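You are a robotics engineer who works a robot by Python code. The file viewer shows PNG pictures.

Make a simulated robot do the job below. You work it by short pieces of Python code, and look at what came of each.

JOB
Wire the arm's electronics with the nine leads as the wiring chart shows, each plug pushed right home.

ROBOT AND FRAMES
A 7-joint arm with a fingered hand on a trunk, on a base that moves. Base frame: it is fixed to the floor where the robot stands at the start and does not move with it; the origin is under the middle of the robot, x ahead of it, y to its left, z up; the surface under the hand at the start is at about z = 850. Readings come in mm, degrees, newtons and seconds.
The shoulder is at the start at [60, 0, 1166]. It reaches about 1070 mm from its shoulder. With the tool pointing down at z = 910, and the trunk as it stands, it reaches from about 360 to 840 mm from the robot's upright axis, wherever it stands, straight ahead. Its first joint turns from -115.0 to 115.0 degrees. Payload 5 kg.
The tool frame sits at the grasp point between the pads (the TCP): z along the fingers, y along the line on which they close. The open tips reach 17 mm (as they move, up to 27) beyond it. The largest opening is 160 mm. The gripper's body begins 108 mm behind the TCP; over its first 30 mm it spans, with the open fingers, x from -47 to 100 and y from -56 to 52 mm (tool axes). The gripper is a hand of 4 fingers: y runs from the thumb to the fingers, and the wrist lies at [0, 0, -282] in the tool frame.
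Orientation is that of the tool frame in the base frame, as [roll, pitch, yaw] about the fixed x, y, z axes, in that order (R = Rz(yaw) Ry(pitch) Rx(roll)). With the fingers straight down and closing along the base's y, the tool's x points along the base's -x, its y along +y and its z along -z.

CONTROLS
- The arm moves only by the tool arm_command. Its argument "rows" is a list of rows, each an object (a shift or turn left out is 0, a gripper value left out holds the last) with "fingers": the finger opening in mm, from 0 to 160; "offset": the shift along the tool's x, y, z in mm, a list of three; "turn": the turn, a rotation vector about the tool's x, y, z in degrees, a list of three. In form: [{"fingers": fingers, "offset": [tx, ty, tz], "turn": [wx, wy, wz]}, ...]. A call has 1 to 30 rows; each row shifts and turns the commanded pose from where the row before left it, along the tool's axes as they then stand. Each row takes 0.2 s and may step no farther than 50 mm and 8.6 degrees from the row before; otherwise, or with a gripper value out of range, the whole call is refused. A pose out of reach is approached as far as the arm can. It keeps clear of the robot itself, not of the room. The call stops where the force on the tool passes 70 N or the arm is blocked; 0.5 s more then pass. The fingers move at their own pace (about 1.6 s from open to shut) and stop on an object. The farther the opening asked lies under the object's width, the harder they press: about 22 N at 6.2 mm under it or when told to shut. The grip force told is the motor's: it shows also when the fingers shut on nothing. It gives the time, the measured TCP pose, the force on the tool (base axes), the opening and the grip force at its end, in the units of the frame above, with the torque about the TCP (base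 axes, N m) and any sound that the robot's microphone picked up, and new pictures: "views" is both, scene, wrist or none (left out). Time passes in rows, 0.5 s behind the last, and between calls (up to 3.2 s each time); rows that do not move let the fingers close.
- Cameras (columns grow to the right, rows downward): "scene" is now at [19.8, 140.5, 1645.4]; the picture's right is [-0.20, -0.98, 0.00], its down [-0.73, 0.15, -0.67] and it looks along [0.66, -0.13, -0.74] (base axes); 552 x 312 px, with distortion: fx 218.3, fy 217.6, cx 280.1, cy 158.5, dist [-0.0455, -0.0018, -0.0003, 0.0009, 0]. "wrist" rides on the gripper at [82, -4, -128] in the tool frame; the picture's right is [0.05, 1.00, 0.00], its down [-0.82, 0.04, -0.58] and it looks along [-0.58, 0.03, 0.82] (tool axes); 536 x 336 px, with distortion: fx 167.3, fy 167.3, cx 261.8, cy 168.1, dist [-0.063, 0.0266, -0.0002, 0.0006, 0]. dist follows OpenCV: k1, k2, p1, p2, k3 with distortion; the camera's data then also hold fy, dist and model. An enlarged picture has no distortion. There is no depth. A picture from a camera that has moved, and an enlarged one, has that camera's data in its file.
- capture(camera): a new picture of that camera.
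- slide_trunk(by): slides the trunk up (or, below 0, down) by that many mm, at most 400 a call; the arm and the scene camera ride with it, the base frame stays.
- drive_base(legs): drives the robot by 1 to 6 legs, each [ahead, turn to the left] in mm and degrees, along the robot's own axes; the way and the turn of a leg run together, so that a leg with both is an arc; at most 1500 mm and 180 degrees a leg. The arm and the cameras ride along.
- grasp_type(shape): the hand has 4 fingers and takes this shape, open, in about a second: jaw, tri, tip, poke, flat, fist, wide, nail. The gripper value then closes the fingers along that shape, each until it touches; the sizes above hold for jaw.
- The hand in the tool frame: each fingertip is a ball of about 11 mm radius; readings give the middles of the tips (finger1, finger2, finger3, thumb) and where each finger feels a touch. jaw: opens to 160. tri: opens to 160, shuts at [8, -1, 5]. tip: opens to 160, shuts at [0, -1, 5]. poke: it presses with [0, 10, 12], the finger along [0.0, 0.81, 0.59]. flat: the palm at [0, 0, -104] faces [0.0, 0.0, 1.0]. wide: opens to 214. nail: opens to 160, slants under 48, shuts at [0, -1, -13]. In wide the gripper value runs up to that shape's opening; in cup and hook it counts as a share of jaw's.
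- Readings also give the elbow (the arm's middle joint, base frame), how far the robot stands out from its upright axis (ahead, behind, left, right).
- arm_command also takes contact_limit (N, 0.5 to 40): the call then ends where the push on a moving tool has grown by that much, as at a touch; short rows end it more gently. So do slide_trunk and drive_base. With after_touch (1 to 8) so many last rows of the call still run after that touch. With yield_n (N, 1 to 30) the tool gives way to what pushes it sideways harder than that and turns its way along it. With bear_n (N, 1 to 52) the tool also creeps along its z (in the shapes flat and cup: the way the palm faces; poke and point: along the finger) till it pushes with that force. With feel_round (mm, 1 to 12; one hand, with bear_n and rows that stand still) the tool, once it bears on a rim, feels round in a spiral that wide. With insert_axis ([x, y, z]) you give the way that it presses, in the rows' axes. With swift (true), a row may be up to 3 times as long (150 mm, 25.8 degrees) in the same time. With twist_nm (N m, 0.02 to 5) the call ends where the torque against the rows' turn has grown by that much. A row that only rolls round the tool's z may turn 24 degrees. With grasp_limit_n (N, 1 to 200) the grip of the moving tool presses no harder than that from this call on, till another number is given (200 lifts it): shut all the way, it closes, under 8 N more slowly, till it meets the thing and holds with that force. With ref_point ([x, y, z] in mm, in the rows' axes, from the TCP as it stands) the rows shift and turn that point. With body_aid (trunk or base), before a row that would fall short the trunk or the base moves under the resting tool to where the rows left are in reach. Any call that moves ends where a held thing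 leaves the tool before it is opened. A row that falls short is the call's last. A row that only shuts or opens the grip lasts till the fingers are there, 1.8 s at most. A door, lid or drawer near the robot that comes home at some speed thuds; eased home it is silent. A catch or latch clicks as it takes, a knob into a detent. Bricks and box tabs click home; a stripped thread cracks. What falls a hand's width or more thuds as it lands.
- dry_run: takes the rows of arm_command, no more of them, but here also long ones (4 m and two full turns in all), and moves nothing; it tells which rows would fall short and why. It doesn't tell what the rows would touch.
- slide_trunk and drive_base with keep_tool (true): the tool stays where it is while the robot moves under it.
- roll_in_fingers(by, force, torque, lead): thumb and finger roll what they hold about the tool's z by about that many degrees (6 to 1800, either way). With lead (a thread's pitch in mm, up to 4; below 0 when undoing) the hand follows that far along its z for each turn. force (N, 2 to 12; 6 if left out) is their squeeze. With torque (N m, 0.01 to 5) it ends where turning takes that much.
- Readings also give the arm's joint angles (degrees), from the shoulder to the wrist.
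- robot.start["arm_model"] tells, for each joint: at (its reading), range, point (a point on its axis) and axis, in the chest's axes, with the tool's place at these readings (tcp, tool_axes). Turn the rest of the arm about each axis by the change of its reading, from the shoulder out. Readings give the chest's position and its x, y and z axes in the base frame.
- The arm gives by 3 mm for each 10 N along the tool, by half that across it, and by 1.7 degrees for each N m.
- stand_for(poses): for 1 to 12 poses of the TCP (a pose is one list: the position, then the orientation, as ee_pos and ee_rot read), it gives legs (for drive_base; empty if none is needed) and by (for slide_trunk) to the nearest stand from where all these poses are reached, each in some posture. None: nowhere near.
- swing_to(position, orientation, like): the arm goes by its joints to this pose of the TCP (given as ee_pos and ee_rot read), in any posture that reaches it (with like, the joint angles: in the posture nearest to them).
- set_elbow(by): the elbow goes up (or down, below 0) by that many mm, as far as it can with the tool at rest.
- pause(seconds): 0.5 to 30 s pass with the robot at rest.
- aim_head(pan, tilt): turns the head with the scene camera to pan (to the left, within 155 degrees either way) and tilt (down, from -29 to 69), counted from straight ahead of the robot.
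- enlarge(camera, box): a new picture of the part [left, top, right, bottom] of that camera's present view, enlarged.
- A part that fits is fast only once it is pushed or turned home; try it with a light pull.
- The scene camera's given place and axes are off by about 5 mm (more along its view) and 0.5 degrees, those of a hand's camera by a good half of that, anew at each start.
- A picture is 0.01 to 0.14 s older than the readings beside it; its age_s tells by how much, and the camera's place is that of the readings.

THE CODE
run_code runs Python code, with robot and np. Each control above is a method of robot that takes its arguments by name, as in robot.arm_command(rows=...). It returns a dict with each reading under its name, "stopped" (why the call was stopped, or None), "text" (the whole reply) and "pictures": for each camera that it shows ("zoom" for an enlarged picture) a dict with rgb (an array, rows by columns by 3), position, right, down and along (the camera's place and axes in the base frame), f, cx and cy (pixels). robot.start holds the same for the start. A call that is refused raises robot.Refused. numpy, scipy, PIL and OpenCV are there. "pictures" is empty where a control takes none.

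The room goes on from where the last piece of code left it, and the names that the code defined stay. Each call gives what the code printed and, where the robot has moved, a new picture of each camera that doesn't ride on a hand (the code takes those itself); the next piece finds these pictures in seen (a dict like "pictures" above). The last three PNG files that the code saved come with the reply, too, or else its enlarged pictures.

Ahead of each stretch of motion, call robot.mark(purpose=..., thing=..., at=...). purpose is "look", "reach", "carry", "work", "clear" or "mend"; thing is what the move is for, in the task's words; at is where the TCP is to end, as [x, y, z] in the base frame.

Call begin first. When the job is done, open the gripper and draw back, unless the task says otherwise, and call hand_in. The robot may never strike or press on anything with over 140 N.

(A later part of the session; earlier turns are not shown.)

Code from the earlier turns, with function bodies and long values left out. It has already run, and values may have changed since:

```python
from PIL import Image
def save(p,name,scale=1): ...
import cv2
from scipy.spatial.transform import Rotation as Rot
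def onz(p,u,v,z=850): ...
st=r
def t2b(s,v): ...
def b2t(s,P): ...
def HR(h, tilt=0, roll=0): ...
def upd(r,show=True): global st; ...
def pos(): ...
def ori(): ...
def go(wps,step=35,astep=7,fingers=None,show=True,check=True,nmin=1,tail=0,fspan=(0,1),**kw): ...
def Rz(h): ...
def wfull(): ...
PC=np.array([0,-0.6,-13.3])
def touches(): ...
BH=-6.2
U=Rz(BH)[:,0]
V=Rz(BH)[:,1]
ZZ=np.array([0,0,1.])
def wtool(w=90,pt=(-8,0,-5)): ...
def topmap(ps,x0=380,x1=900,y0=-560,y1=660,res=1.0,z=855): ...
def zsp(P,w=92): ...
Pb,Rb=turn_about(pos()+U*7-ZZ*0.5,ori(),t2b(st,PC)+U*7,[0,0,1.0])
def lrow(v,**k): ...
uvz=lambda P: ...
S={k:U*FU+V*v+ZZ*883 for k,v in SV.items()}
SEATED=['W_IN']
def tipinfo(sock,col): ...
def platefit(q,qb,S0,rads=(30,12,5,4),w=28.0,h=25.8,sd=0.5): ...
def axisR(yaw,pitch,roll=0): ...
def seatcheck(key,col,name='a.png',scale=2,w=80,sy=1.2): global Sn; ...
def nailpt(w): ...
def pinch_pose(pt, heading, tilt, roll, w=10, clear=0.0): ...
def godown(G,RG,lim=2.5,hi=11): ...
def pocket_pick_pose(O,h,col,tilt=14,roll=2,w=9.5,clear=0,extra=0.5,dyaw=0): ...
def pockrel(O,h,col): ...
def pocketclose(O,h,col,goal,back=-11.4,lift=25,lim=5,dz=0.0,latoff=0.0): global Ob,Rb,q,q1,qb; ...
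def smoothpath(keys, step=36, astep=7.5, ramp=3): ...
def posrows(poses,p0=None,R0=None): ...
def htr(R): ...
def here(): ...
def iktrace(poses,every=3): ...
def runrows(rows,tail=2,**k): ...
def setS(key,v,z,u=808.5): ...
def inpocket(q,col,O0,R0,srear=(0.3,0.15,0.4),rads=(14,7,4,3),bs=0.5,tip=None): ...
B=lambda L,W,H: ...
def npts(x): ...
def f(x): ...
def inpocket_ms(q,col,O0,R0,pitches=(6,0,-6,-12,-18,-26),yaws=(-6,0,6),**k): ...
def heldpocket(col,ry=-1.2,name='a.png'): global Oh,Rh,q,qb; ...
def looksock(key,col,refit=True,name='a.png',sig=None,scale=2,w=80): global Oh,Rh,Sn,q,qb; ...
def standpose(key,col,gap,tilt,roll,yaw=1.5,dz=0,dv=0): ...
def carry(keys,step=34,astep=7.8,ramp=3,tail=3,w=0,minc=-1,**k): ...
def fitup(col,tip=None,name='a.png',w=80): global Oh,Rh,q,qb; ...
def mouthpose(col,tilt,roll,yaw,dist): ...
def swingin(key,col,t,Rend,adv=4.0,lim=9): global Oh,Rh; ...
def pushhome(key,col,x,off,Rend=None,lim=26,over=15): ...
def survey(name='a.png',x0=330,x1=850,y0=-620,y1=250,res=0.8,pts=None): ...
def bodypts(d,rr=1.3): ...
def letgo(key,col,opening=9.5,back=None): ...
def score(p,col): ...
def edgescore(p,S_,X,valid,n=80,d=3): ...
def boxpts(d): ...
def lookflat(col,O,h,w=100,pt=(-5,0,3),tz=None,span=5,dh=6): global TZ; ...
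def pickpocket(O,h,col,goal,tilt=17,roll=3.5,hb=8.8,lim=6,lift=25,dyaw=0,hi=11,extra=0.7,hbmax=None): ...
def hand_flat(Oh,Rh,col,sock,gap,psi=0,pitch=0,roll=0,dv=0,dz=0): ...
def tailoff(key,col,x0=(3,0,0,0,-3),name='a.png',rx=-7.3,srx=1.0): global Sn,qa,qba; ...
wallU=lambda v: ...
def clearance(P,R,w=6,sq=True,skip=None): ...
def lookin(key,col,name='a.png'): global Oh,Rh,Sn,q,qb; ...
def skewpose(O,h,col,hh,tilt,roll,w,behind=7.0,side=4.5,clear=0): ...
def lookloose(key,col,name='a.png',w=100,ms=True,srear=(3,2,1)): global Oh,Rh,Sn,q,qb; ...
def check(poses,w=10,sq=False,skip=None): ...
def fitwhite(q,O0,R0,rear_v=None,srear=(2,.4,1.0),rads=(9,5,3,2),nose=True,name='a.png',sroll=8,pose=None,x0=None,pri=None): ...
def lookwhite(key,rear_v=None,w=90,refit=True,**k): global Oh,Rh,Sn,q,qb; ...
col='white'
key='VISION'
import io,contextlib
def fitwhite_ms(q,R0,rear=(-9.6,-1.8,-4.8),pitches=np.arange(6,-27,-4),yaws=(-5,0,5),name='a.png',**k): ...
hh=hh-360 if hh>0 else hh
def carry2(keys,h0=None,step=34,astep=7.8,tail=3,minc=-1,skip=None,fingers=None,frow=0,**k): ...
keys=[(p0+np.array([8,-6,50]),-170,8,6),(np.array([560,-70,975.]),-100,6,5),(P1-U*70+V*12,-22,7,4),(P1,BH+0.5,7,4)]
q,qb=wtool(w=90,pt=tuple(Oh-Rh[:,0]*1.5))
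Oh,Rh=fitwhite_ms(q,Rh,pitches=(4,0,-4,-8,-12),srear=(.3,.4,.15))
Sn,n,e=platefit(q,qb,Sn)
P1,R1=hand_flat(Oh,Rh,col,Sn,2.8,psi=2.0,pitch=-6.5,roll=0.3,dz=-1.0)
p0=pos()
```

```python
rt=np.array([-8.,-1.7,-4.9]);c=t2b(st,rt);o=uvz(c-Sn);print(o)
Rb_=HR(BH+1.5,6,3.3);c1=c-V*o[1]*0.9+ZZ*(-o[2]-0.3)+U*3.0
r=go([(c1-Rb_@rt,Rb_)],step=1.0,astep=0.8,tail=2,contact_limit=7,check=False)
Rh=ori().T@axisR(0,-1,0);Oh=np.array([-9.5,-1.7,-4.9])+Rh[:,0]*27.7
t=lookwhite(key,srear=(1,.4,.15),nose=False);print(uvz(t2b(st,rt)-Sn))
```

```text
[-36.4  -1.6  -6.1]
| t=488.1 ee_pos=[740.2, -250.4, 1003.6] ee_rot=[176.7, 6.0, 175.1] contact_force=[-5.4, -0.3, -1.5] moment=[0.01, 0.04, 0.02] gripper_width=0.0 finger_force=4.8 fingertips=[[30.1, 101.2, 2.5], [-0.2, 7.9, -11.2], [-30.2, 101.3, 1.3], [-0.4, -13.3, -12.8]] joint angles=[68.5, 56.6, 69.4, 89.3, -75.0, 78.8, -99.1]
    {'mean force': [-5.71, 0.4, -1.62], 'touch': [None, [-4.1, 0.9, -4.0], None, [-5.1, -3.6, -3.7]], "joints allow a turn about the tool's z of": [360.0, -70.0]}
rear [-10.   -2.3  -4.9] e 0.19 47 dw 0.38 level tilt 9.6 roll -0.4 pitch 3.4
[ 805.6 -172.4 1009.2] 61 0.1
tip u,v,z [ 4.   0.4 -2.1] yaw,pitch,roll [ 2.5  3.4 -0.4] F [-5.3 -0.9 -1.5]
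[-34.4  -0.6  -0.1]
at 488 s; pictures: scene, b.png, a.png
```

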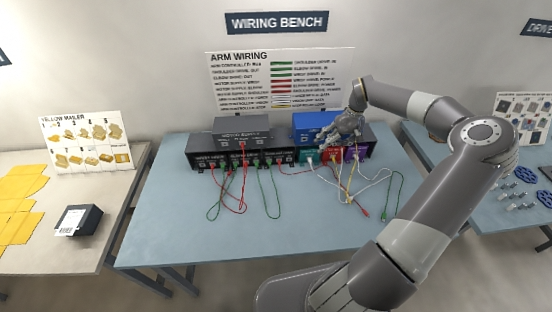

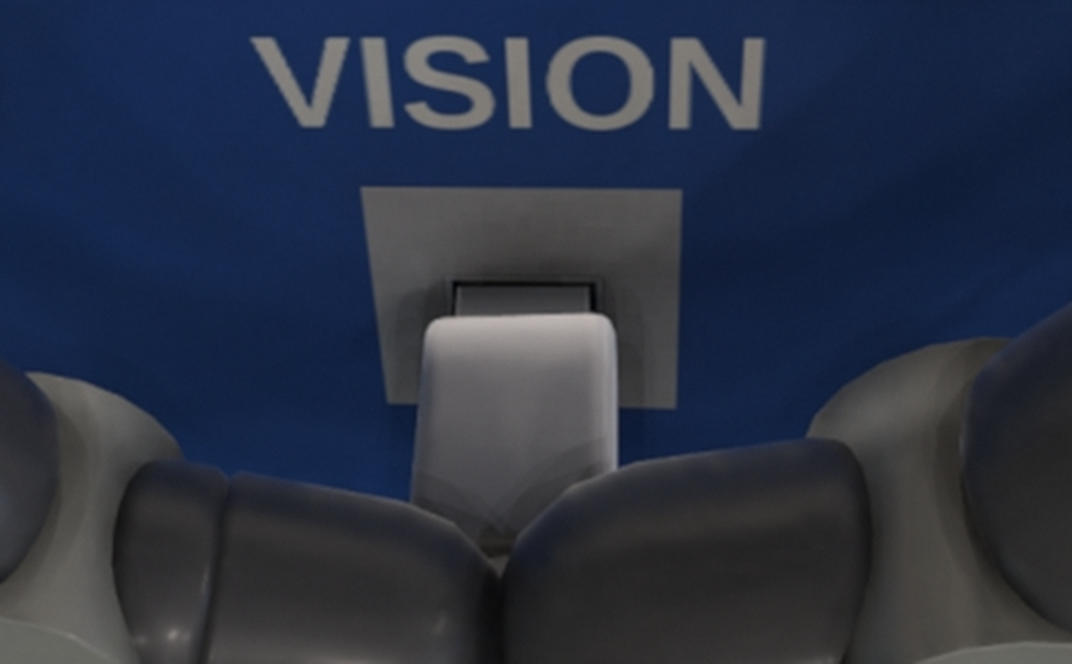

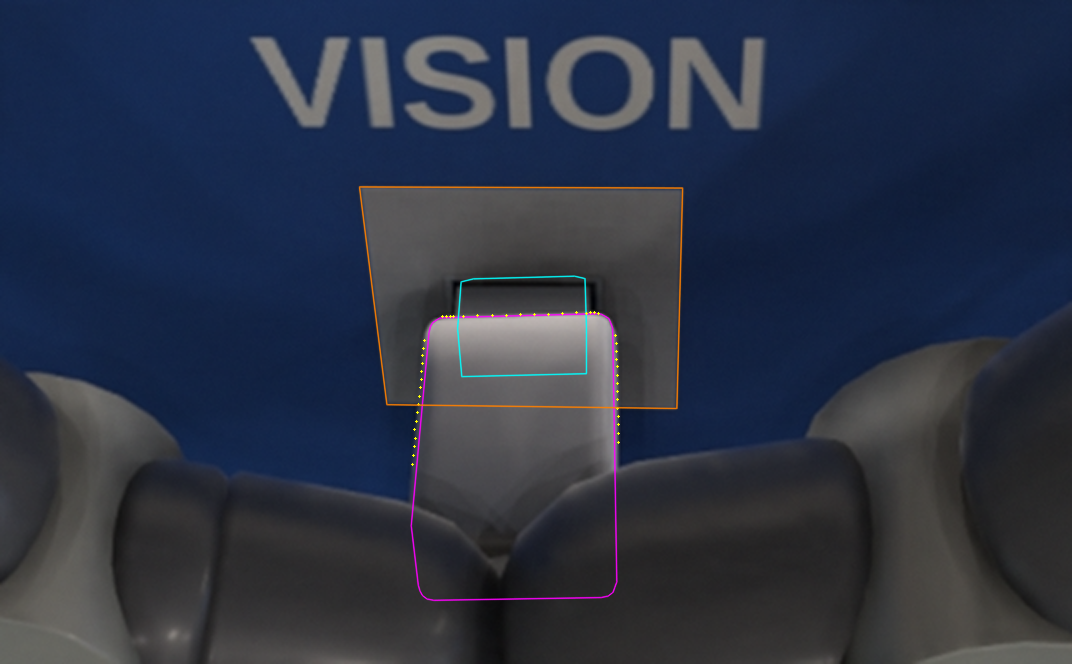

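```python
c=t2b(st,rt);Re=HR(BH+3.5,10,3.3);c1=c+V*1.0+U*2.5-ZZ*0.3
print(clearance(Sn-U*27.5-Re@rt,Re,w=0,sq='now'))
r=go([(c1-Re@rt,Re),(c1+U*19+V*0.5-Re@rt,Re)],step=1.4,astep=1.0,contact_limit=18,check=False)
S[key]=Sn.copy();seatcheck(key,col,w=90,name='b.png');print([None if t is None else uvz(t-Sn) for t in touches()])
```

```text
{'F-:box': 1.0, 'F-n:box': 1.5}
| t=491.6 ee_pos=[747.8, -250.7, 1004.5] ee_rot=[176.7, 9.7, 176.1] contact_force=[-8.2, -0.5, 1.6] moment=[-0.01, -0.06, -0.12] gripper_width=0.0 finger_force=5.1 fingertips=[[30.1, 101.2, 2.5], [-0.1, 9.1, -11.2], [-30.2, 101.3, 1.3], [-0.4, -13.3, -12.8]] joint angles=[70.6, 57.2, 71.3, 91.6, -76.0, 74.6, -97.3]
    {'stopped': "stopped in row 15: the force on the tool changed by as much as was asked; the commanded pose now lies on the row's line, as far along as the tool got", 'touch': [None, [-2.2, 1.0, -5.2], None, [-7.9, -7.9, -6.2]], "joints allow a turn about the tool's z of": [360.0, -70.0], 'heard': 'snap', 'stopped in row 15': "the force on the tool changed by as much as was asked; the commanded pose now lies on the row's line, as far along as the tool got"}
socket [ 805.8 -171.7 1009.4] 59 0.09
seat: gap 0.5 yaw -0.5 pitch 0.0 dv 0.1 roll -1.3 e 0.23 49
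[None, array([-33.3,   3.2,   0. ]), None, array([-27.4,  -5.5,   1.4])]
at 492 s; pictures: scene, b.png
```

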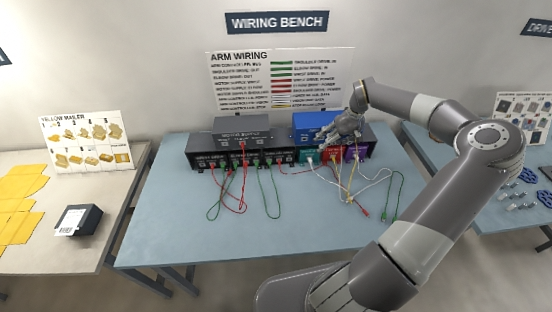

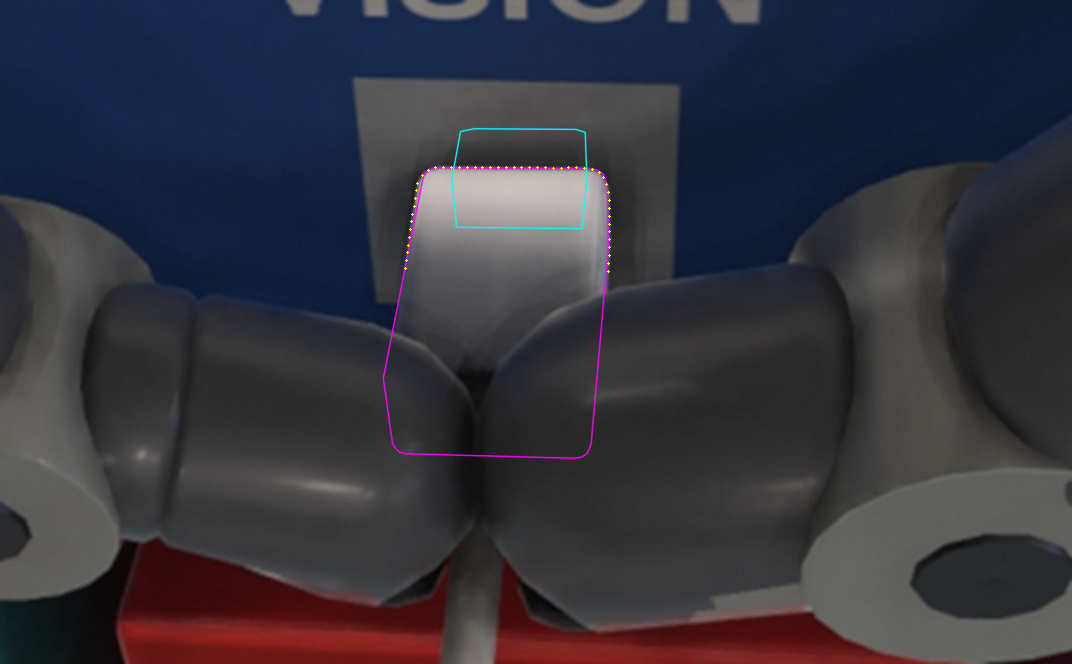

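```python
letgo(key,col);SEATED.append('VISION')
im,tp=survey(x0=380,x1=850,y0=-600,y1=100,res=0.7,pts=([650,-450,855],[470,-400,855],[700,-200,855],[500,-220,855],[700,-30,855]))
p=zsp([555,-250,860],w=60);save(p,'b.png',2)
pw=wfull();save(pw[0] if isinstance(pw,tuple) else pw,'c.png',2)
```

```text
pull 2.3 N None
at 494 s; pictures: scene, a.png, b.png, c.png
```

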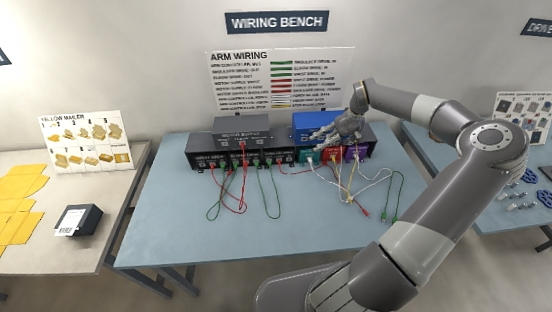

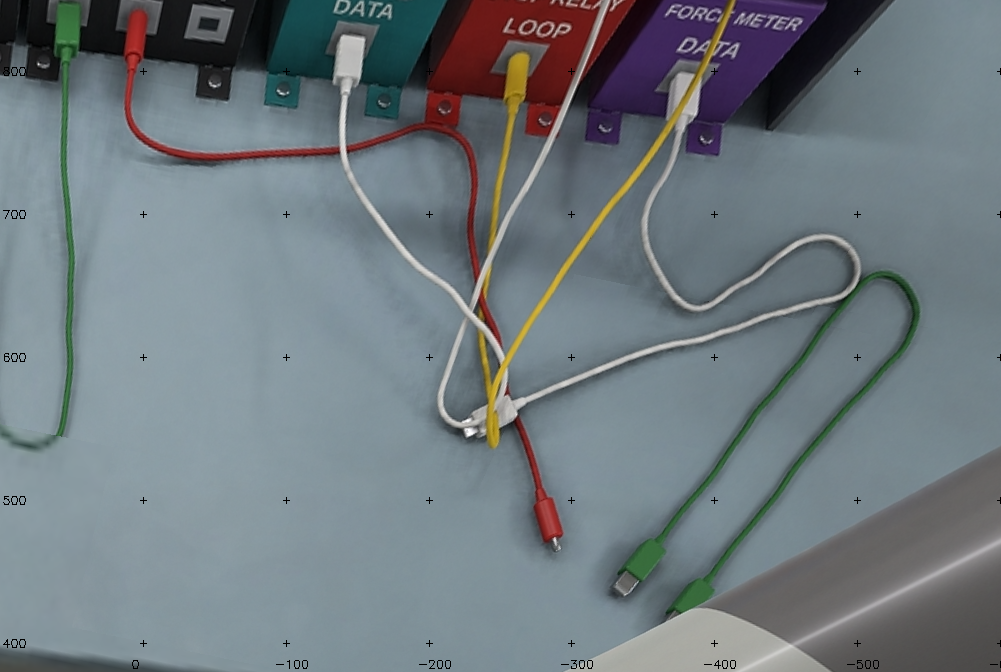

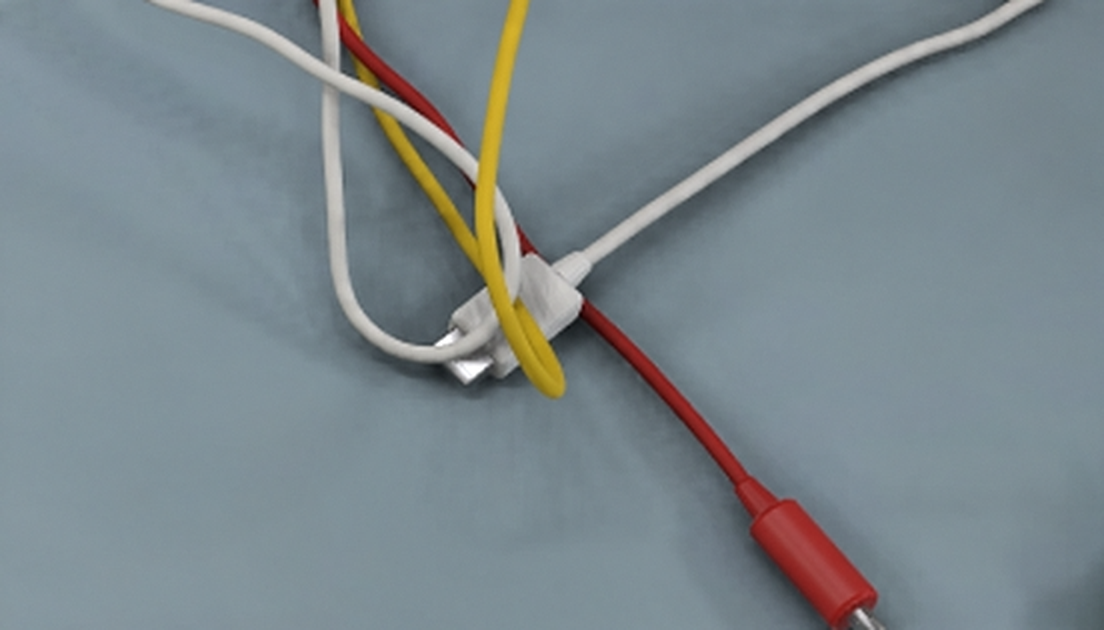

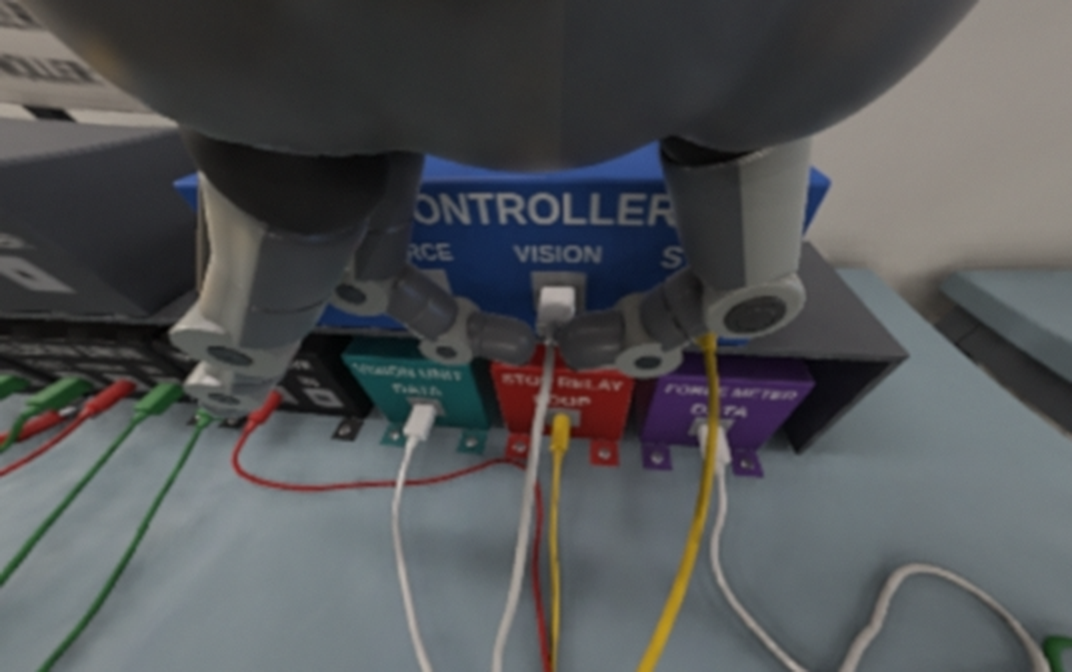

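```python
def spinpath(keys,R1,dyaw,step=30,astep=17,ramp=3,p0=None,R0=None,early=True):
    # keys: (p, share of the turn done); the tool rolls about its own z, the lean changes in the slow rows
    p0=pos() if p0 is None else p0;R0=ori() if R0 is None else R0
    z0,z1=R0[:,2],R1[:,2];ax=np.cross(z0,z1);ang=np.arcsin(np.linalg.norm(ax));tv=ax/max(np.linalg.norm(ax),1e-9)*ang
    Rr=(Rot.from_rotvec(tv).as_matrix()@R0).T@R1;tot=np.degrees(np.arctan2(Rr[1,0],Rr[0,0]));tot+=360*round((-dyaw-tot)/360)
    K=np.array([np.r_[p0,0]]+[np.r_[k[0],k[1]*tot] for k in keys],float)
    for _ in range(4): K=np.vstack([K[:1],np.stack([K[:-1]*.75+K[1:]*.25,K[:-1]*.25+K[1:]*.75],1).reshape(-1,4),K[-1:]])
    seg=np.hypot(np.linalg.norm(np.diff(K[:,:3],axis=0),axis=1)/step,np.abs(np.diff(K[:,3]))/astep)+1e-6
    s=np.r_[0,np.cumsum(seg)];n=int(np.ceil(s[-1]+ramp));w=np.ones(n)
    for i in range(min(ramp,n//2)): w[i]=w[-1-i]=(i+1)/(ramp+1)
    ss=np.cumsum(w)/w.sum()*s[-1];X=np.stack([np.interp(ss,s,K[:,j]) for j in range(4)],1);da=np.diff(np.r_[0,X[:,3]])
    cap=np.sqrt(np.maximum(8.0**2-da**2,0));cap=np.minimum(cap,4.5);cap[0]*=0.4;cap[-2:]*=0.25
    assert cap.sum()>np.degrees(ang),'no room for the lean'
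    f_=cap/cap.sum();poses=[];rows=[];pp,Rp=p0,R0
    for i in range(n):
        R=Rot.from_rotvec(tv*f_[:i+1].sum()).as_matrix()@R0@Rz(X[i,3])
        turn=[0.,0.,float(da[i])] if f_[i]==0 else [float(v) for v in np.degrees(Rot.from_matrix(Rp.T@R).as_rotvec())]
        rows.append(dict(offset=[float(v) for v in Rp.T@(X[i,:3]-pp)],turn=turn));poses.append((X[i,:3],R));pp,Rp=X[i,:3],R
    return rows,poses
def checkrows(rows,poses,w=10,sq=False,skip=None):
    worst={}
    for p_,R_ in poses:
        for k_,v in clearance(p_,R_,w=w,sq=sq,skip=skip).items(): worst[k_]=min(v,worst.get(k_,99))
    d=robot.dry_run(rows=rows[:30])['text'].split('\n')[0];print(len(rows),d,worst);return 'every row' in d and min([9]+list(worst.values()))>-1
p=zsp([600,-340,855],w=60)
im,tp=topmap([p],x0=540,x1=660,y0=-430,y1=-230,res=0.2,z=852)
for x in range(540,661,20):
    for y in range(-420,-229,20): cv2.drawMarker(im,tp([x,y]),(0,0,255),cv2.MARKER_CROSS,5)
Image.fromarray(im).save('a.png')
# yellow and white upper strands in 3D from the scene and the wrist camera
```

```text
at 494 s; pictures: a.png
```

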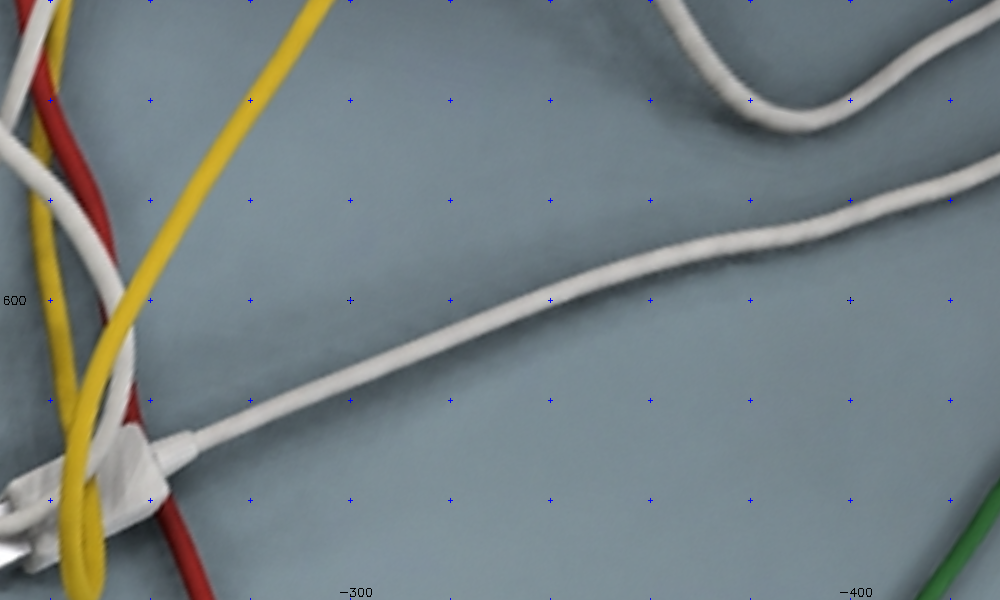

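```python
col='white';key='FORCE';ptc=np.array([595.,-340]);hc=-249
G,RG=pinch_pose(ptc,hc,4,7,w=9.5,clear=16)
p0=pos();h0=htr(ori())[0]
keys=[(p0-U*10+ZZ*28,0.0),(np.array([680,-295,1050.]),0.08),(np.array([605,-350,1040.]),0.36),(np.array([600,-365,990.]),0.86),(G+[2,-8,45],1.0),(G,1.0)]
rows,poses=spinpath(keys,RG,hc-h0,step=32,astep=18)
for p_,R_ in poses: print(p_.round(),np.round(htr(R_)),end='; ')
print();iktrace(poses,every=5)
if checkrows(rows,poses,skip='VISION'):
    robot.mark(purpose='reach',thing='white FORCE lead, to draw its plug from under the loops',at=[float(v) for v in G-[0,0,16]])
    r=runrows(rows,tail=2)
    q,qb=wtool(w=200,pt=(-15,0,16));save(q,'b.png',2)
```

```text
[ 742. -249. 1011.] [-3.  8.  3.]; [ 736. -250. 1025.] [-3.  4.  3.]; [ 721. -261. 1036.] [-8.  0.  2.]; [ 700. -278. 1043.] [-16.  -2.   1.]; [ 681. -293. 1046.] [-26.  -2.   1.]; [ 664. -306. 1047.] [-38.  -3.   0.]; [ 648. -318. 1046.] [-52.  -3.  -0.]; [ 634. -329. 1043.] [-66.  -2.  -1.]; [ 623. -338. 1040.] [-81.  -2.  -2.]; [ 614. -345. 1035.] [-97.  -2.  -2.]; [ 608. -350. 1030.] [-114.   -1.   -2.]; [ 605. -354. 1024.] [-130.   -0.   -3.]; [ 603. -357. 1017.] [-147.    1.   -3.]; [ 602. -359. 1010.] [-164.    1.   -2.]; [ 601. -360. 1002.] [179.   2.  -2.]; [ 600. -361.  992.] [163.   2.  -1.]; [ 599. -361.  978.] [147.   3.  -0.]; [ 598. -358.  961.] [133.   3.   0.]; [ 596. -354.  937.] [122.   3.   1.]; [ 595. -348.  911.] [114.   2.   1.]; [ 594. -344.  889.] [111.   3.   5.]; [ 593. -341.  874.] [111.   4.   6.]; [ 593. -340.  866.] [111.   4.   7.]; 
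0 [ 742. -249. 1011.] [ 70.  56.  71.  91. -75.  77. -99.] 0.0
5 [ 664. -306. 1047.] [ 74.  49.  66.  89. -70.  89. -79.] 0.0
10 [ 608. -350. 1030.] [ 79.  43.  59.  94. -62.  81. -10.] 0.0
15 [ 600. -361.  992.] [ 73.  40.  46.  96. -52.  72.  71.] 0.0
20 [ 594. -344.  889.] [ 61.  46.  32.  98. -48.  61. 128.] 0.0
22 [ 593. -340.  866.] [ 59.  48.  30.  97. -50.  61. 130.] 0.0
23 every row is in reach {'F-n:box': 1.5}
Traceback (most recent call last):
  File "code266", line 10, in <module>
    r=runrows(rows,tail=2)
  File "code162", line 12, in runrows
    r=upd(robot.arm_command(rows=rows[i:i+30],**k))
          ~~~~~~~~~~~~~~~~~^^^^^^^^^^^^^^^^^^^^^^^
Refused: row 5 steps farther than a row can; nothing moved
at 494 s; pictures: scene
```

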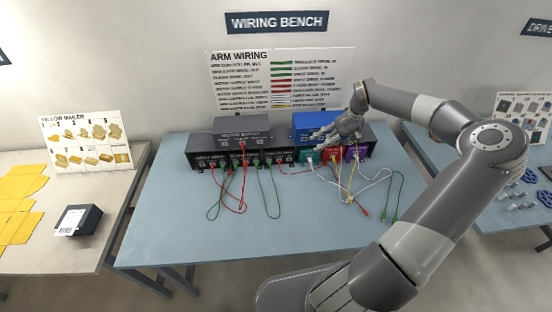

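```python
h0,t0,r0=htr(ori())
keys=[(p0-U*10+ZZ*28,h0,t0,r0),(np.array([672,-300,1052.]),-20,6,3),(np.array([598,-352,1042.]),-92,4,4),(np.array([598,-365,990.]),-214,4,6),(G+[2,-8,45],hc,4,7),(G,hc,4,7)]
poses=smoothpath([here()]+keys,step=32,astep=12.5);iktrace(poses,every=5)
rows,ok=check(poses,skip='VISION')
if ok:
    r=runrows(rows,tail=2,swift=True)
    q,qb=wtool(w=200,pt=(-15,0,16));save(q,'b.png',2)
```

```text
0 [ 742. -249. 1011.] [ 72.  56.  72.  92. -75.  75. -98.] 0.0
5 [ 655. -312. 1049.] [ 83.  47.  73.  99. -70.  77. -72.] 0.0
10 [ 607. -348. 1036.] [ 86.  40.  66. 103. -66.  72. -14.] 0.0
15 [ 598. -359. 1012.] [ 77.  38.  54. 100. -63.  72.  45.] 0.0
20 [ 597. -359.  966.] [ 67.  42.  42.  95. -57.  73. 101.] 0.0
25 [ 593. -340.  866.] [ 63.  50.  35.  97. -55.  63. 133.] 0.0
26 every row is in reach {}
| t=499.2 ee_pos=[592.6, -337.3, 865.0] ee_rot=[172.8, 3.9, -69.3] contact_force=[-0.1, 0.5, 0.1] moment=[0.0, 0.0, -0.01] gripper_width=9.7 finger_force=0.0 fingertips=[[29.1, 124.7, -14.1], [-0.3, 14.9, -11.8], [-30.6, 125.0, -15.2], [0.0, -17.1, -14.1]] joint angles=[62.9, 49.8, 35.6, 97.1, -55.6, 63.2, 132.8]
    {'mean force': [0.1, 0.0, -0.11], "joints allow a turn about the tool's z of": [150.0, -310.0]}
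at 499 s; pictures: scene, b.png
```

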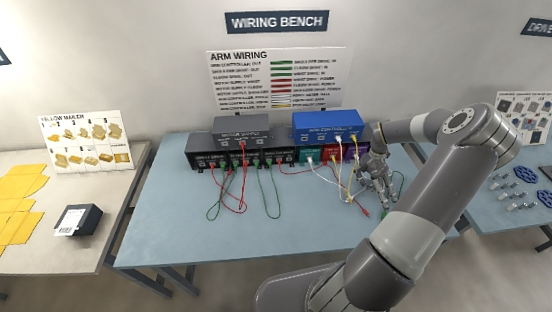

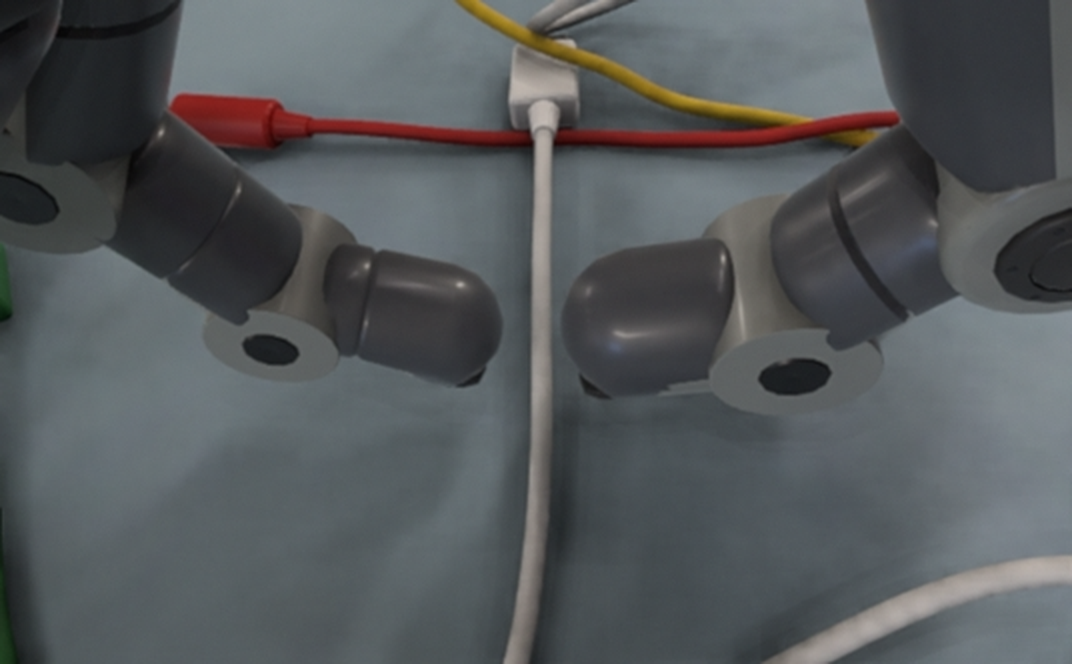

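```python
a1=onz(qb,541/2,420/2,853);a2=onz(qb,540/2,470/2,853);a3=onz(qb,542/2,350/2,854);print(a1,a2,a3,np.degrees(np.arctan2(*(a3-a2)[1::-1])))
d=Rz(hc)[:,0];ptc=a1+d*((t2b(st,PC)-a1)@d)
G,RG=pinch_pose(ptc,hc,4,5.5,w=9.7,clear=0)
r=godown(G,RG,hi=9)
r=upd(robot.arm_command(rows=[lrow(-ZZ*0.4),dict(fingers=0)],grasp_limit_n=3))
robot.mark(purpose='carry',thing='white FORCE plug, out from under the loops',at=[615.,-412.,852.])
r=go([(pos()+ZZ*26-d*4,HR(hc,4,7))],step=8,check=False,tail=1)
q,qb=wtool(w=160,pt=(-40,0,10));save(q,'b.png',2)
```

```text
[ 595.99 -344.6   853.  ] [ 599.95 -354.18  853.  ] [ 590.16 -330.38  854.  ] 112.37566006360501
| t=502.0 ee_pos=[591.9, -339.3, 850.9] ee_rot=[174.7, 3.7, -69.6] contact_force=[0.2, -0.2, 2.0] moment=[0.03, 0.0, -0.02] gripper_width=9.7 finger_force=0.0 fingertips=[[29.1, 124.7, -14.1], [-0.3, 14.9, -11.8], [-30.6, 125.0, -15.2], [0.0, -17.1, -14.1]] joint angles=[63.8, 50.8, 35.3, 98.2, -54.9, 59.2, 134.3]
    {'stopped': "stopped in row 5: the force on the tool changed by as much as was asked; the commanded pose now lies on the row's line, as far along as the tool got", 'touch': [None, None, None, [1.6, -18.1, -1.8]], "joints allow a turn about the tool's z of": [150.0, -310.0], 'stopped in row 5': "the force on the tool changed by as much as was asked; the commanded pose now lies on the row's line, as far along as the tool got"}
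[None, None, None, array([ 609.5, -334.5,  850.9])]
| t=503.0 ee_pos=[591.6, -338.8, 851.0] ee_rot=[174.9, 3.7, -69.6] contact_force=[0.8, 0.2, 5.8] moment=[0.0, -0.04, 0.0] gripper_width=0.0 finger_force=3.6 fingertips=[[29.1, 124.7, -14.1], [0.3, 8.8, -10.2], [-30.6, 125.0, -15.2], [0.4, -11.7, -13.3]] joint angles=[63.9, 50.7, 35.3, 98.3, -54.9, 59.0, 134.3]
    {'touch': [None, [5.8, 1.7, -1.2], None, [0.8, -13.6, -1.3]], "joints allow a turn about the tool's z of": [150.0, -310.0]}
| t=504.4 ee_pos=[591.9, -342.1, 875.0] ee_rot=[172.9, 4.1, -69.4] contact_force=[-0.1, -1.2, -1.3] moment=[0.02, -0.02, -0.03] gripper_width=0.0 finger_force=2.5 fingertips=[[29.1, 111.5, -4.7], [0.3, 8.8, -10.2], [-29.6, 113.8, -6.1], [0.4, -11.7, -13.3]] joint angles=[62.7, 48.8, 35.0, 96.6, -54.3, 64.1, 131.1]
    {"joints allow a turn about the tool's z of": [150.0, -310.0]}
at 505 s; pictures: scene, b.png
```

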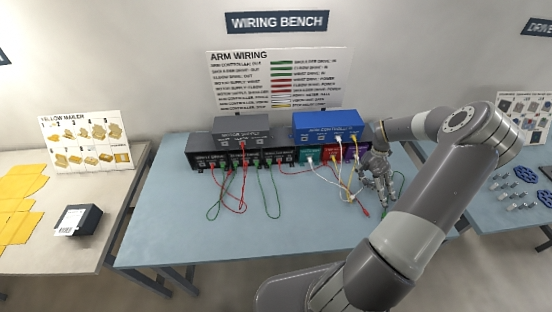

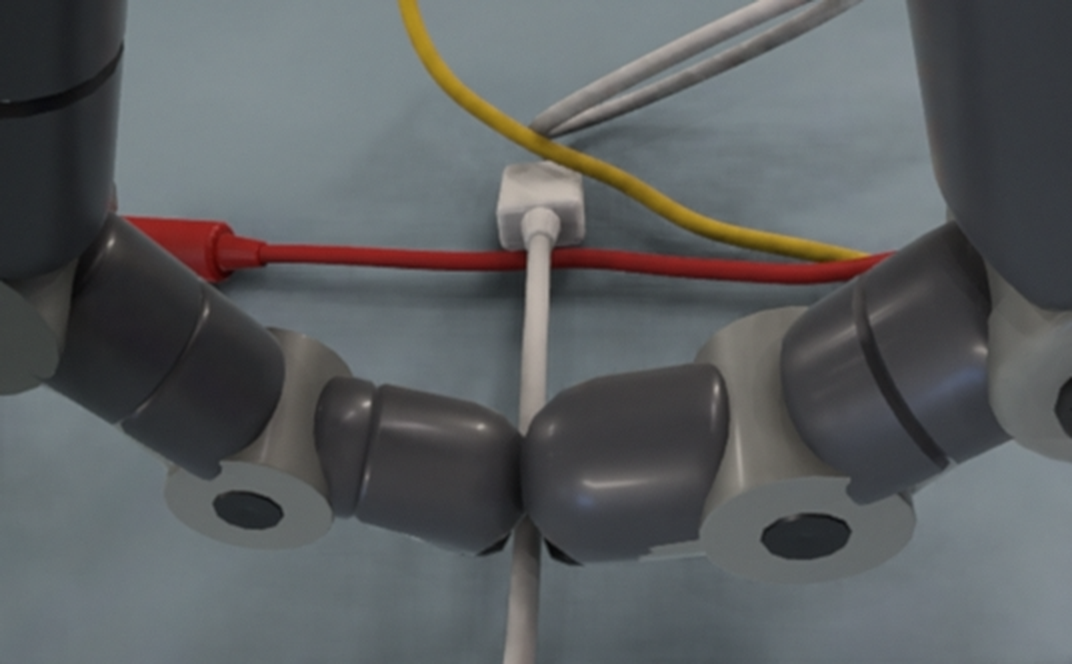

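```python
p0=pos()
G,RG=pinch_pose(np.array([616.,-418]),hc-2,4,7,w=2,clear=3)
keys=[(p0+ZZ*17-d*4,hc,4,7),(np.r_[(p0*0.35+G*0.65)[:2],p0[2]+17],hc-1,4,7),(G+ZZ*14+d*3,hc-2,4,7),(G,hc-2,4,7)]
r=carry2(keys,h0=hc,step=14,tail=1)
q,qb=wtool(w=160,pt=(-40,0,5));save(q,'b.png',2)
```

```text
0 [ 593. -343.  879.] [ 63.  49.  35.  96. -54.  64. 131.] 0.0
5 [ 606. -391.  888.] [ 63.  52.  34.  87. -55.  70. 124.] 0.0
10 [ 614. -418.  853.] [ 62.  57.  32.  81. -56.  70. 123.] 0.0
11 every row is in reach {'thumb:tab': 2.6, 'fin:tab': 5.7}
| t=507.0 ee_pos=[613.3, -417.9, 851.6] ee_rot=[173.1, 3.9, -71.4] contact_force=[-0.6, 0.1, -0.7] moment=[-0.06, 0.04, 0.0] gripper_width=0.0 finger_force=3.0 fingertips=[[29.1, 111.5, -4.7], [0.3, 8.8, -10.2], [-29.6, 113.8, -6.1], [0.4, -11.7, -13.3]] joint angles=[61.7, 57.2, 31.6, 81.3, -55.1, 69.5, 122.9]
    {"joints allow a turn about the tool's z of": [140.0, -300.0]}
at 508 s; pictures: scene, b.png
```

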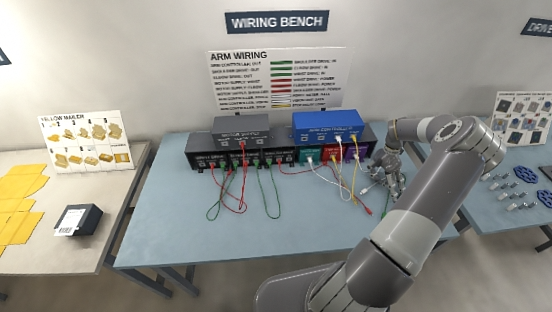

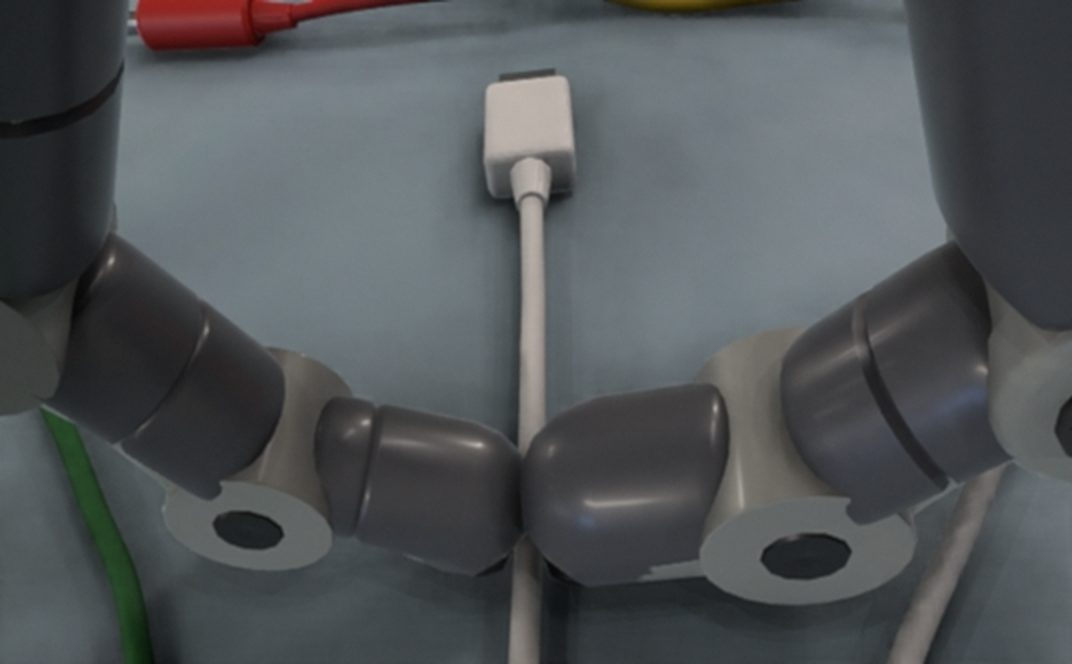

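```python
c=onz(qb,529/2,120/2,859);O=np.r_[c[:2]+Rz(hc)[:2,0]*14,854];h=hc
O,h,im=lookflat(col,O,h,w=110,pt=tuple(b2t(st,O-Rz(hc)[:,0]*20)),span=4)
G,RG=pocket_pick_pose(O,h,col,tilt=10,roll=6.5,clear=14)
robot.mark(purpose='reach',thing='white plug for ARM CONTROLLER FORCE',at=[float(v) for v in G-[0,0,14]])
upd(robot.arm_command(rows=[dict(fingers=9.5)]),False)
p0=pos();d=Rz(h)[:,0]
r=carry2([(p0+ZZ*16+d*6,hc-2,5,7),(G+ZZ*2-d*15,h,9,6.5),(G,h,10,6.5)],h0=hc,step=18,tail=2)
O,h,im=lookflat(col,O,h,w=110,pt=(-15,0,12),span=8,dh=9);Image.fromarray(im).resize((1072,672)).save('b.png')
```

```text
plug [ 575.73 -319.74  853.95] -247.4 e 0.22 bias 0.9 110 back,lat,nailh [-79.8   1.2   0.5]
0 [ 613. -417.  856.] [ 62.  57.  32.  82. -55.  70. 123.] 0.0
5 [ 592. -364.  866.] [ 64.  54.  35.  89. -53.  71. 121.] 0.0
7 [ 588. -354.  865.] [ 64.  53.  35.  91. -52.  70. 122.] 0.0
8 every row is in reach {'thumb:tab': 5.0}
| t=510.8 ee_pos=[587.7, -355.2, 865.9] ee_rot=[173.1, 9.8, -68.7] contact_force=[0.4, -0.4, -0.6] moment=[-0.02, -0.03, 0.0] gripper_width=8.9 finger_force=0.1 fingertips=[[30.5, 124.4, -14.4], [-0.3, 15.0, -11.4], [-30.3, 123.1, -14.0], [-0.2, -16.8, -14.2]] joint angles=[63.9, 53.1, 34.8, 90.2, -52.6, 70.9, 121.6]
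    {'mean force': [0.7, 0.32, -0.33], "joints allow a turn about the tool's z of": [170.0, -300.0]}
plug [ 576.16 -316.17  853.95] -248.3 e 0.09 bias 0.3 63 back,lat,nailh [-14.5   0.3  13.5]
at 511 s; pictures: scene, b.png
```

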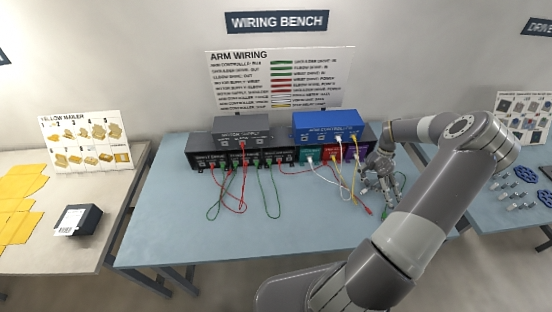

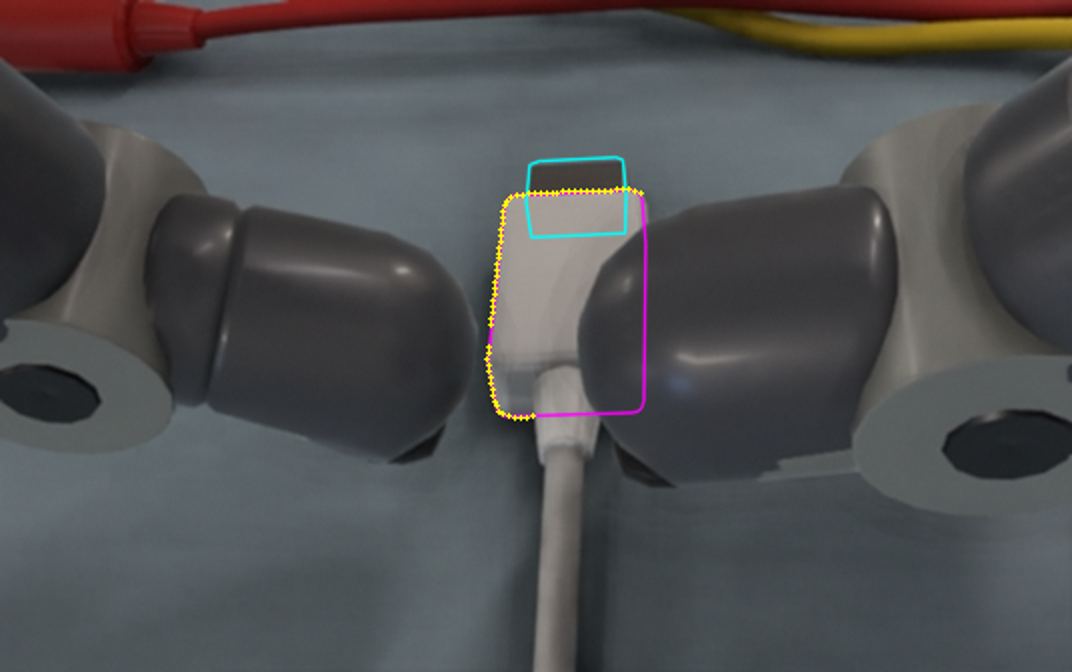

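```python
pickpocket(O,h,col,key,tilt=10,roll=6.5,hb=8,hbmax=11,lim=5,hi=9)
save(q,'b.png',2)
Oh,Rh=fitwhite_ms(q,Rb@Rot.from_euler('x',3,degrees=True).as_matrix(),srear=(.3,.4,.15))
```

```text
| t=513.6 ee_pos=[586.4, -352.2, 849.1] ee_rot=[173.8, 10.0, -69.2] contact_force=[-0.1, -0.3, 1.6] moment=[0.01, -0.05, -0.04] gripper_width=9.2 finger_force=0.1 fingertips=[[30.5, 124.4, -14.4], [-0.3, 15.0, -11.4], [-30.3, 123.1, -14.0], [-0.2, -16.8, -14.2]] joint angles=[64.7, 54.7, 35.5, 91.0, -53.1, 68.7, 123.5]
    {'stopped': "stopped in row 5: the force on the tool changed by as much as was asked; the commanded pose now lies on the row's line, as far along as the tool got", 'touch': [None, None, None, [7.9, -18.3, -1.6]], "joints allow a turn about the tool's z of": [160.0, -300.0], 'stopped in row 5': "the force on the tool changed by as much as was asked; the commanded pose now lies on the row's line, as far along as the tool got"}
[None, None, None, array([ 606.3, -352.9,  847.3])]
plug [ 574.9  -316.48  852.07] -248.8 e 0.17 bias 1.4 63 back,lat,nailh [-11.5  -0.   -2. ]
rel [-11.5  -0.   10.8] hb now 10.1 touch z 848.1 nail z 848.6
| t=514.7 ee_pos=[586.4, -351.1, 851.4] ee_rot=[173.7, 10.0, -69.2] contact_force=[1.0, 0.2, -0.9] moment=[-0.01, 0.04, 0.0] gripper_width=0.1 finger_force=4.7 fingertips=[[30.3, 121.7, -13.0], [0.4, 9.7, -12.2], [-30.2, 122.4, -11.8], [0.0, -12.9, -13.8]] joint angles=[64.6, 54.6, 35.4, 91.1, -53.1, 68.6, 123.6]
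    {'touch': [None, [-5.0, 2.1, -3.2], None, [-5.9, -4.1, -3.7]], "joints allow a turn about the tool's z of": [160.0, -300.0]}
| t=515.9 ee_pos=[588.2, -349.7, 876.0] ee_rot=[173.7, 10.0, -69.1] contact_force=[-0.8, 0.4, 0.4] moment=[0.0, 0.0, 0.02] gripper_width=0.1 finger_force=5.0 fingertips=[[29.6, 101.3, 0.7], [0.4, 9.7, -12.2], [-30.3, 99.7, 2.4], [0.0, -12.9, -13.8]] joint angles=[64.9, 52.0, 35.9, 91.5, -52.0, 70.7, 122.0]
    {'touch': [None, [-3.6, 0.4, -4.3], None, [-3.4, -4.0, -6.1]], "joints allow a turn about the tool's z of": [170.0, -300.0]}
bench rear [-8.4 -2.  -0.3] held rear [-8.  -1.1 -0.3] [ -0.4   0.1   0.1  -2.8 -20.7   1.4] 0.21 0.5 57 level tilt -10.3
rear [-9.9 -1.4 -4.8] e 0.2 71 dw 0.4 level tilt 6.6 roll 0.8 pitch -3.9
at 516 s; pictures: scene, b.png, a.png
```

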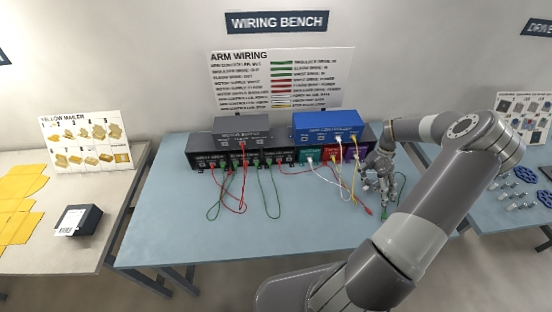

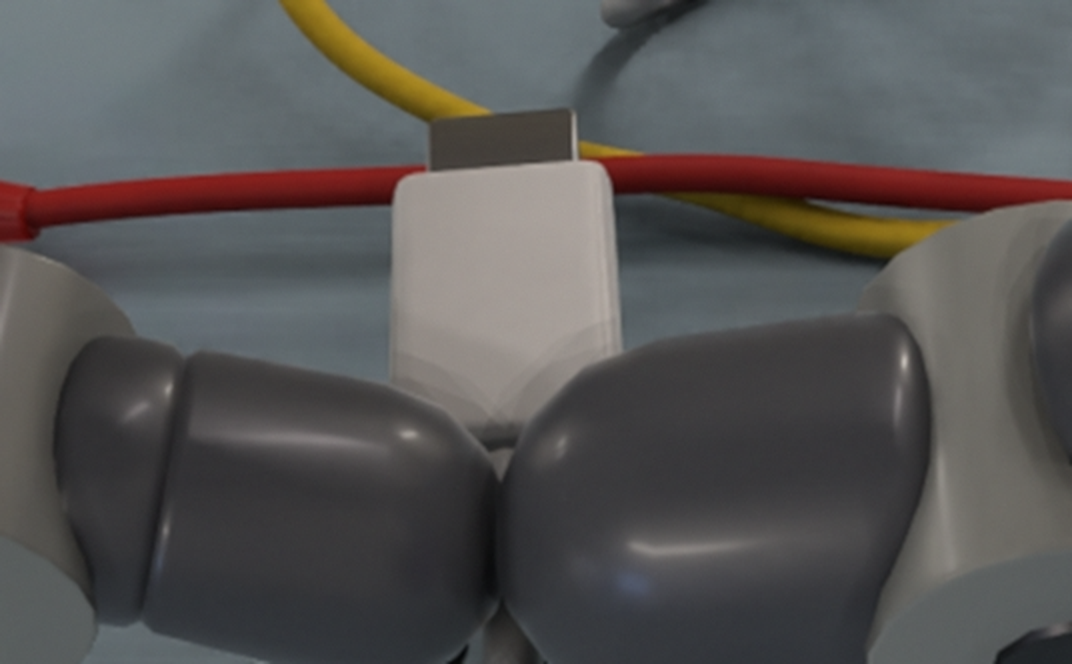

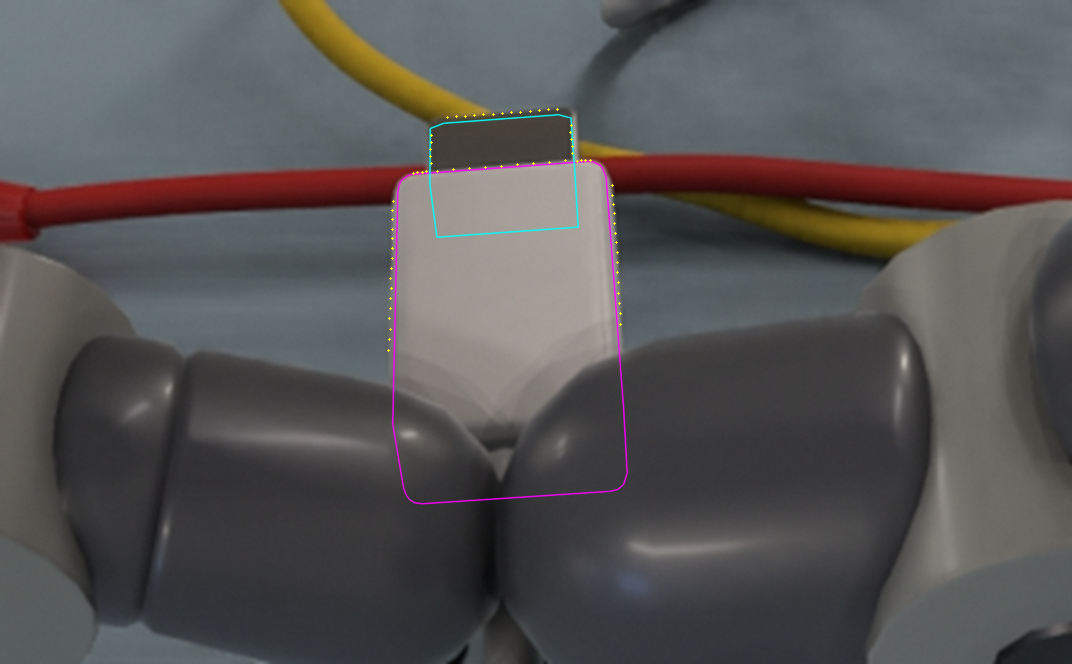

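```python
Sn=S[key]+ZZ*2-V*1.5
R1=HR(BH+0.0,7,5);P1=Sn-ZZ*2-U*22-R1@(Oh+Rh[:,0]*8.8);print(P1,clearance(P1,R1,w=0,sq='now'))
p0=pos()
keys=[(p0+np.array([4,-12,70]),-236,8,6),(np.array([592,-372,1010.]),-165,5,5),(np.array([596,-335,1055.]),-80,5,5),(np.array([650,-205,1060.]),-18,7,5),(P1-U*22+ZZ*14,BH,7,5),(P1,BH,7,5)]
r=carry2(keys,h0=-249,step=36,astep=12.5,swift=True,tail=2)
q,qb=wtool(w=100,pt=tuple(Oh-Rh[:,0]*0));save(q,'b.png',2)
Oh,Rh=fitwhite_ms(q,Rh,pitches=(4,0,-4,-8,-12,-16),yaws=(-8,-4,0,4,8),srear=(.3,.4,.15))
Sn,n,e=platefit(q,qb,Sn);print(uvz(Sn),n,e);t=tipinfo(Sn,col)
```

```text
[ 723.8  -175.07 1001.06] {}
0 [ 588. -351.  883.] [ 65.  51.  36.  91. -52.  72. 120.] 0.0
5 [ 592. -367.  977.] [ 69.  42.  44.  95. -60.  76.  79.] 0.0
10 [ 593. -360. 1023.] [ 80.  37.  57. 102. -63.  71.  25.] 0.0
15 [ 604. -319. 1051.] [ 90.  39.  72. 107. -65.  70. -31.] 0.0
20 [ 660. -204. 1049.] [ 83.  46.  80. 108. -69.  73. -78.] 0.0
24 [ 724. -175. 1001.] [ 69.  54.  73. 100. -74.  73. -86.] 0.0
25 every row is in reach {}
| t=521.5 ee_pos=[725.4, -175.7, 1001.1] ee_rot=[175.3, 7.0, 172.8] contact_force=[-0.3, 0.6, 0.2] moment=[-0.01, -0.02, 0.0] gripper_width=0.1 finger_force=5.0 fingertips=[[29.6, 101.3, 0.7], [0.4, 9.7, -12.2], [-30.3, 99.7, 2.4], [-0.1, -12.0, -14.6]] joint angles=[69.2, 53.5, 72.5, 99.7, -73.3, 72.9, -85.6]
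    {'mean force': [-0.07, 0.06, -0.4], 'touch': [None, [-4.4, 1.7, -5.3], None, [-2.8, -3.4, -6.2]], "joints allow a turn about the tool's z of": [360.0, -80.0]}
rear [-11.6  -1.3  -5.1] e 0.2 72 dw 0.5 level tilt -7.4 roll 1.5 pitch -14.8
[ 805.2  -95.6 1010.5] 61 0.09703065504926514
tip u,v,z [-19.3  -3.2   7.3] yaw,pitch,roll [  1.1 -14.8   1.5] F [-0.4  0.6  0.2]
at 522 s; pictures: scene, b.png, a.png
```

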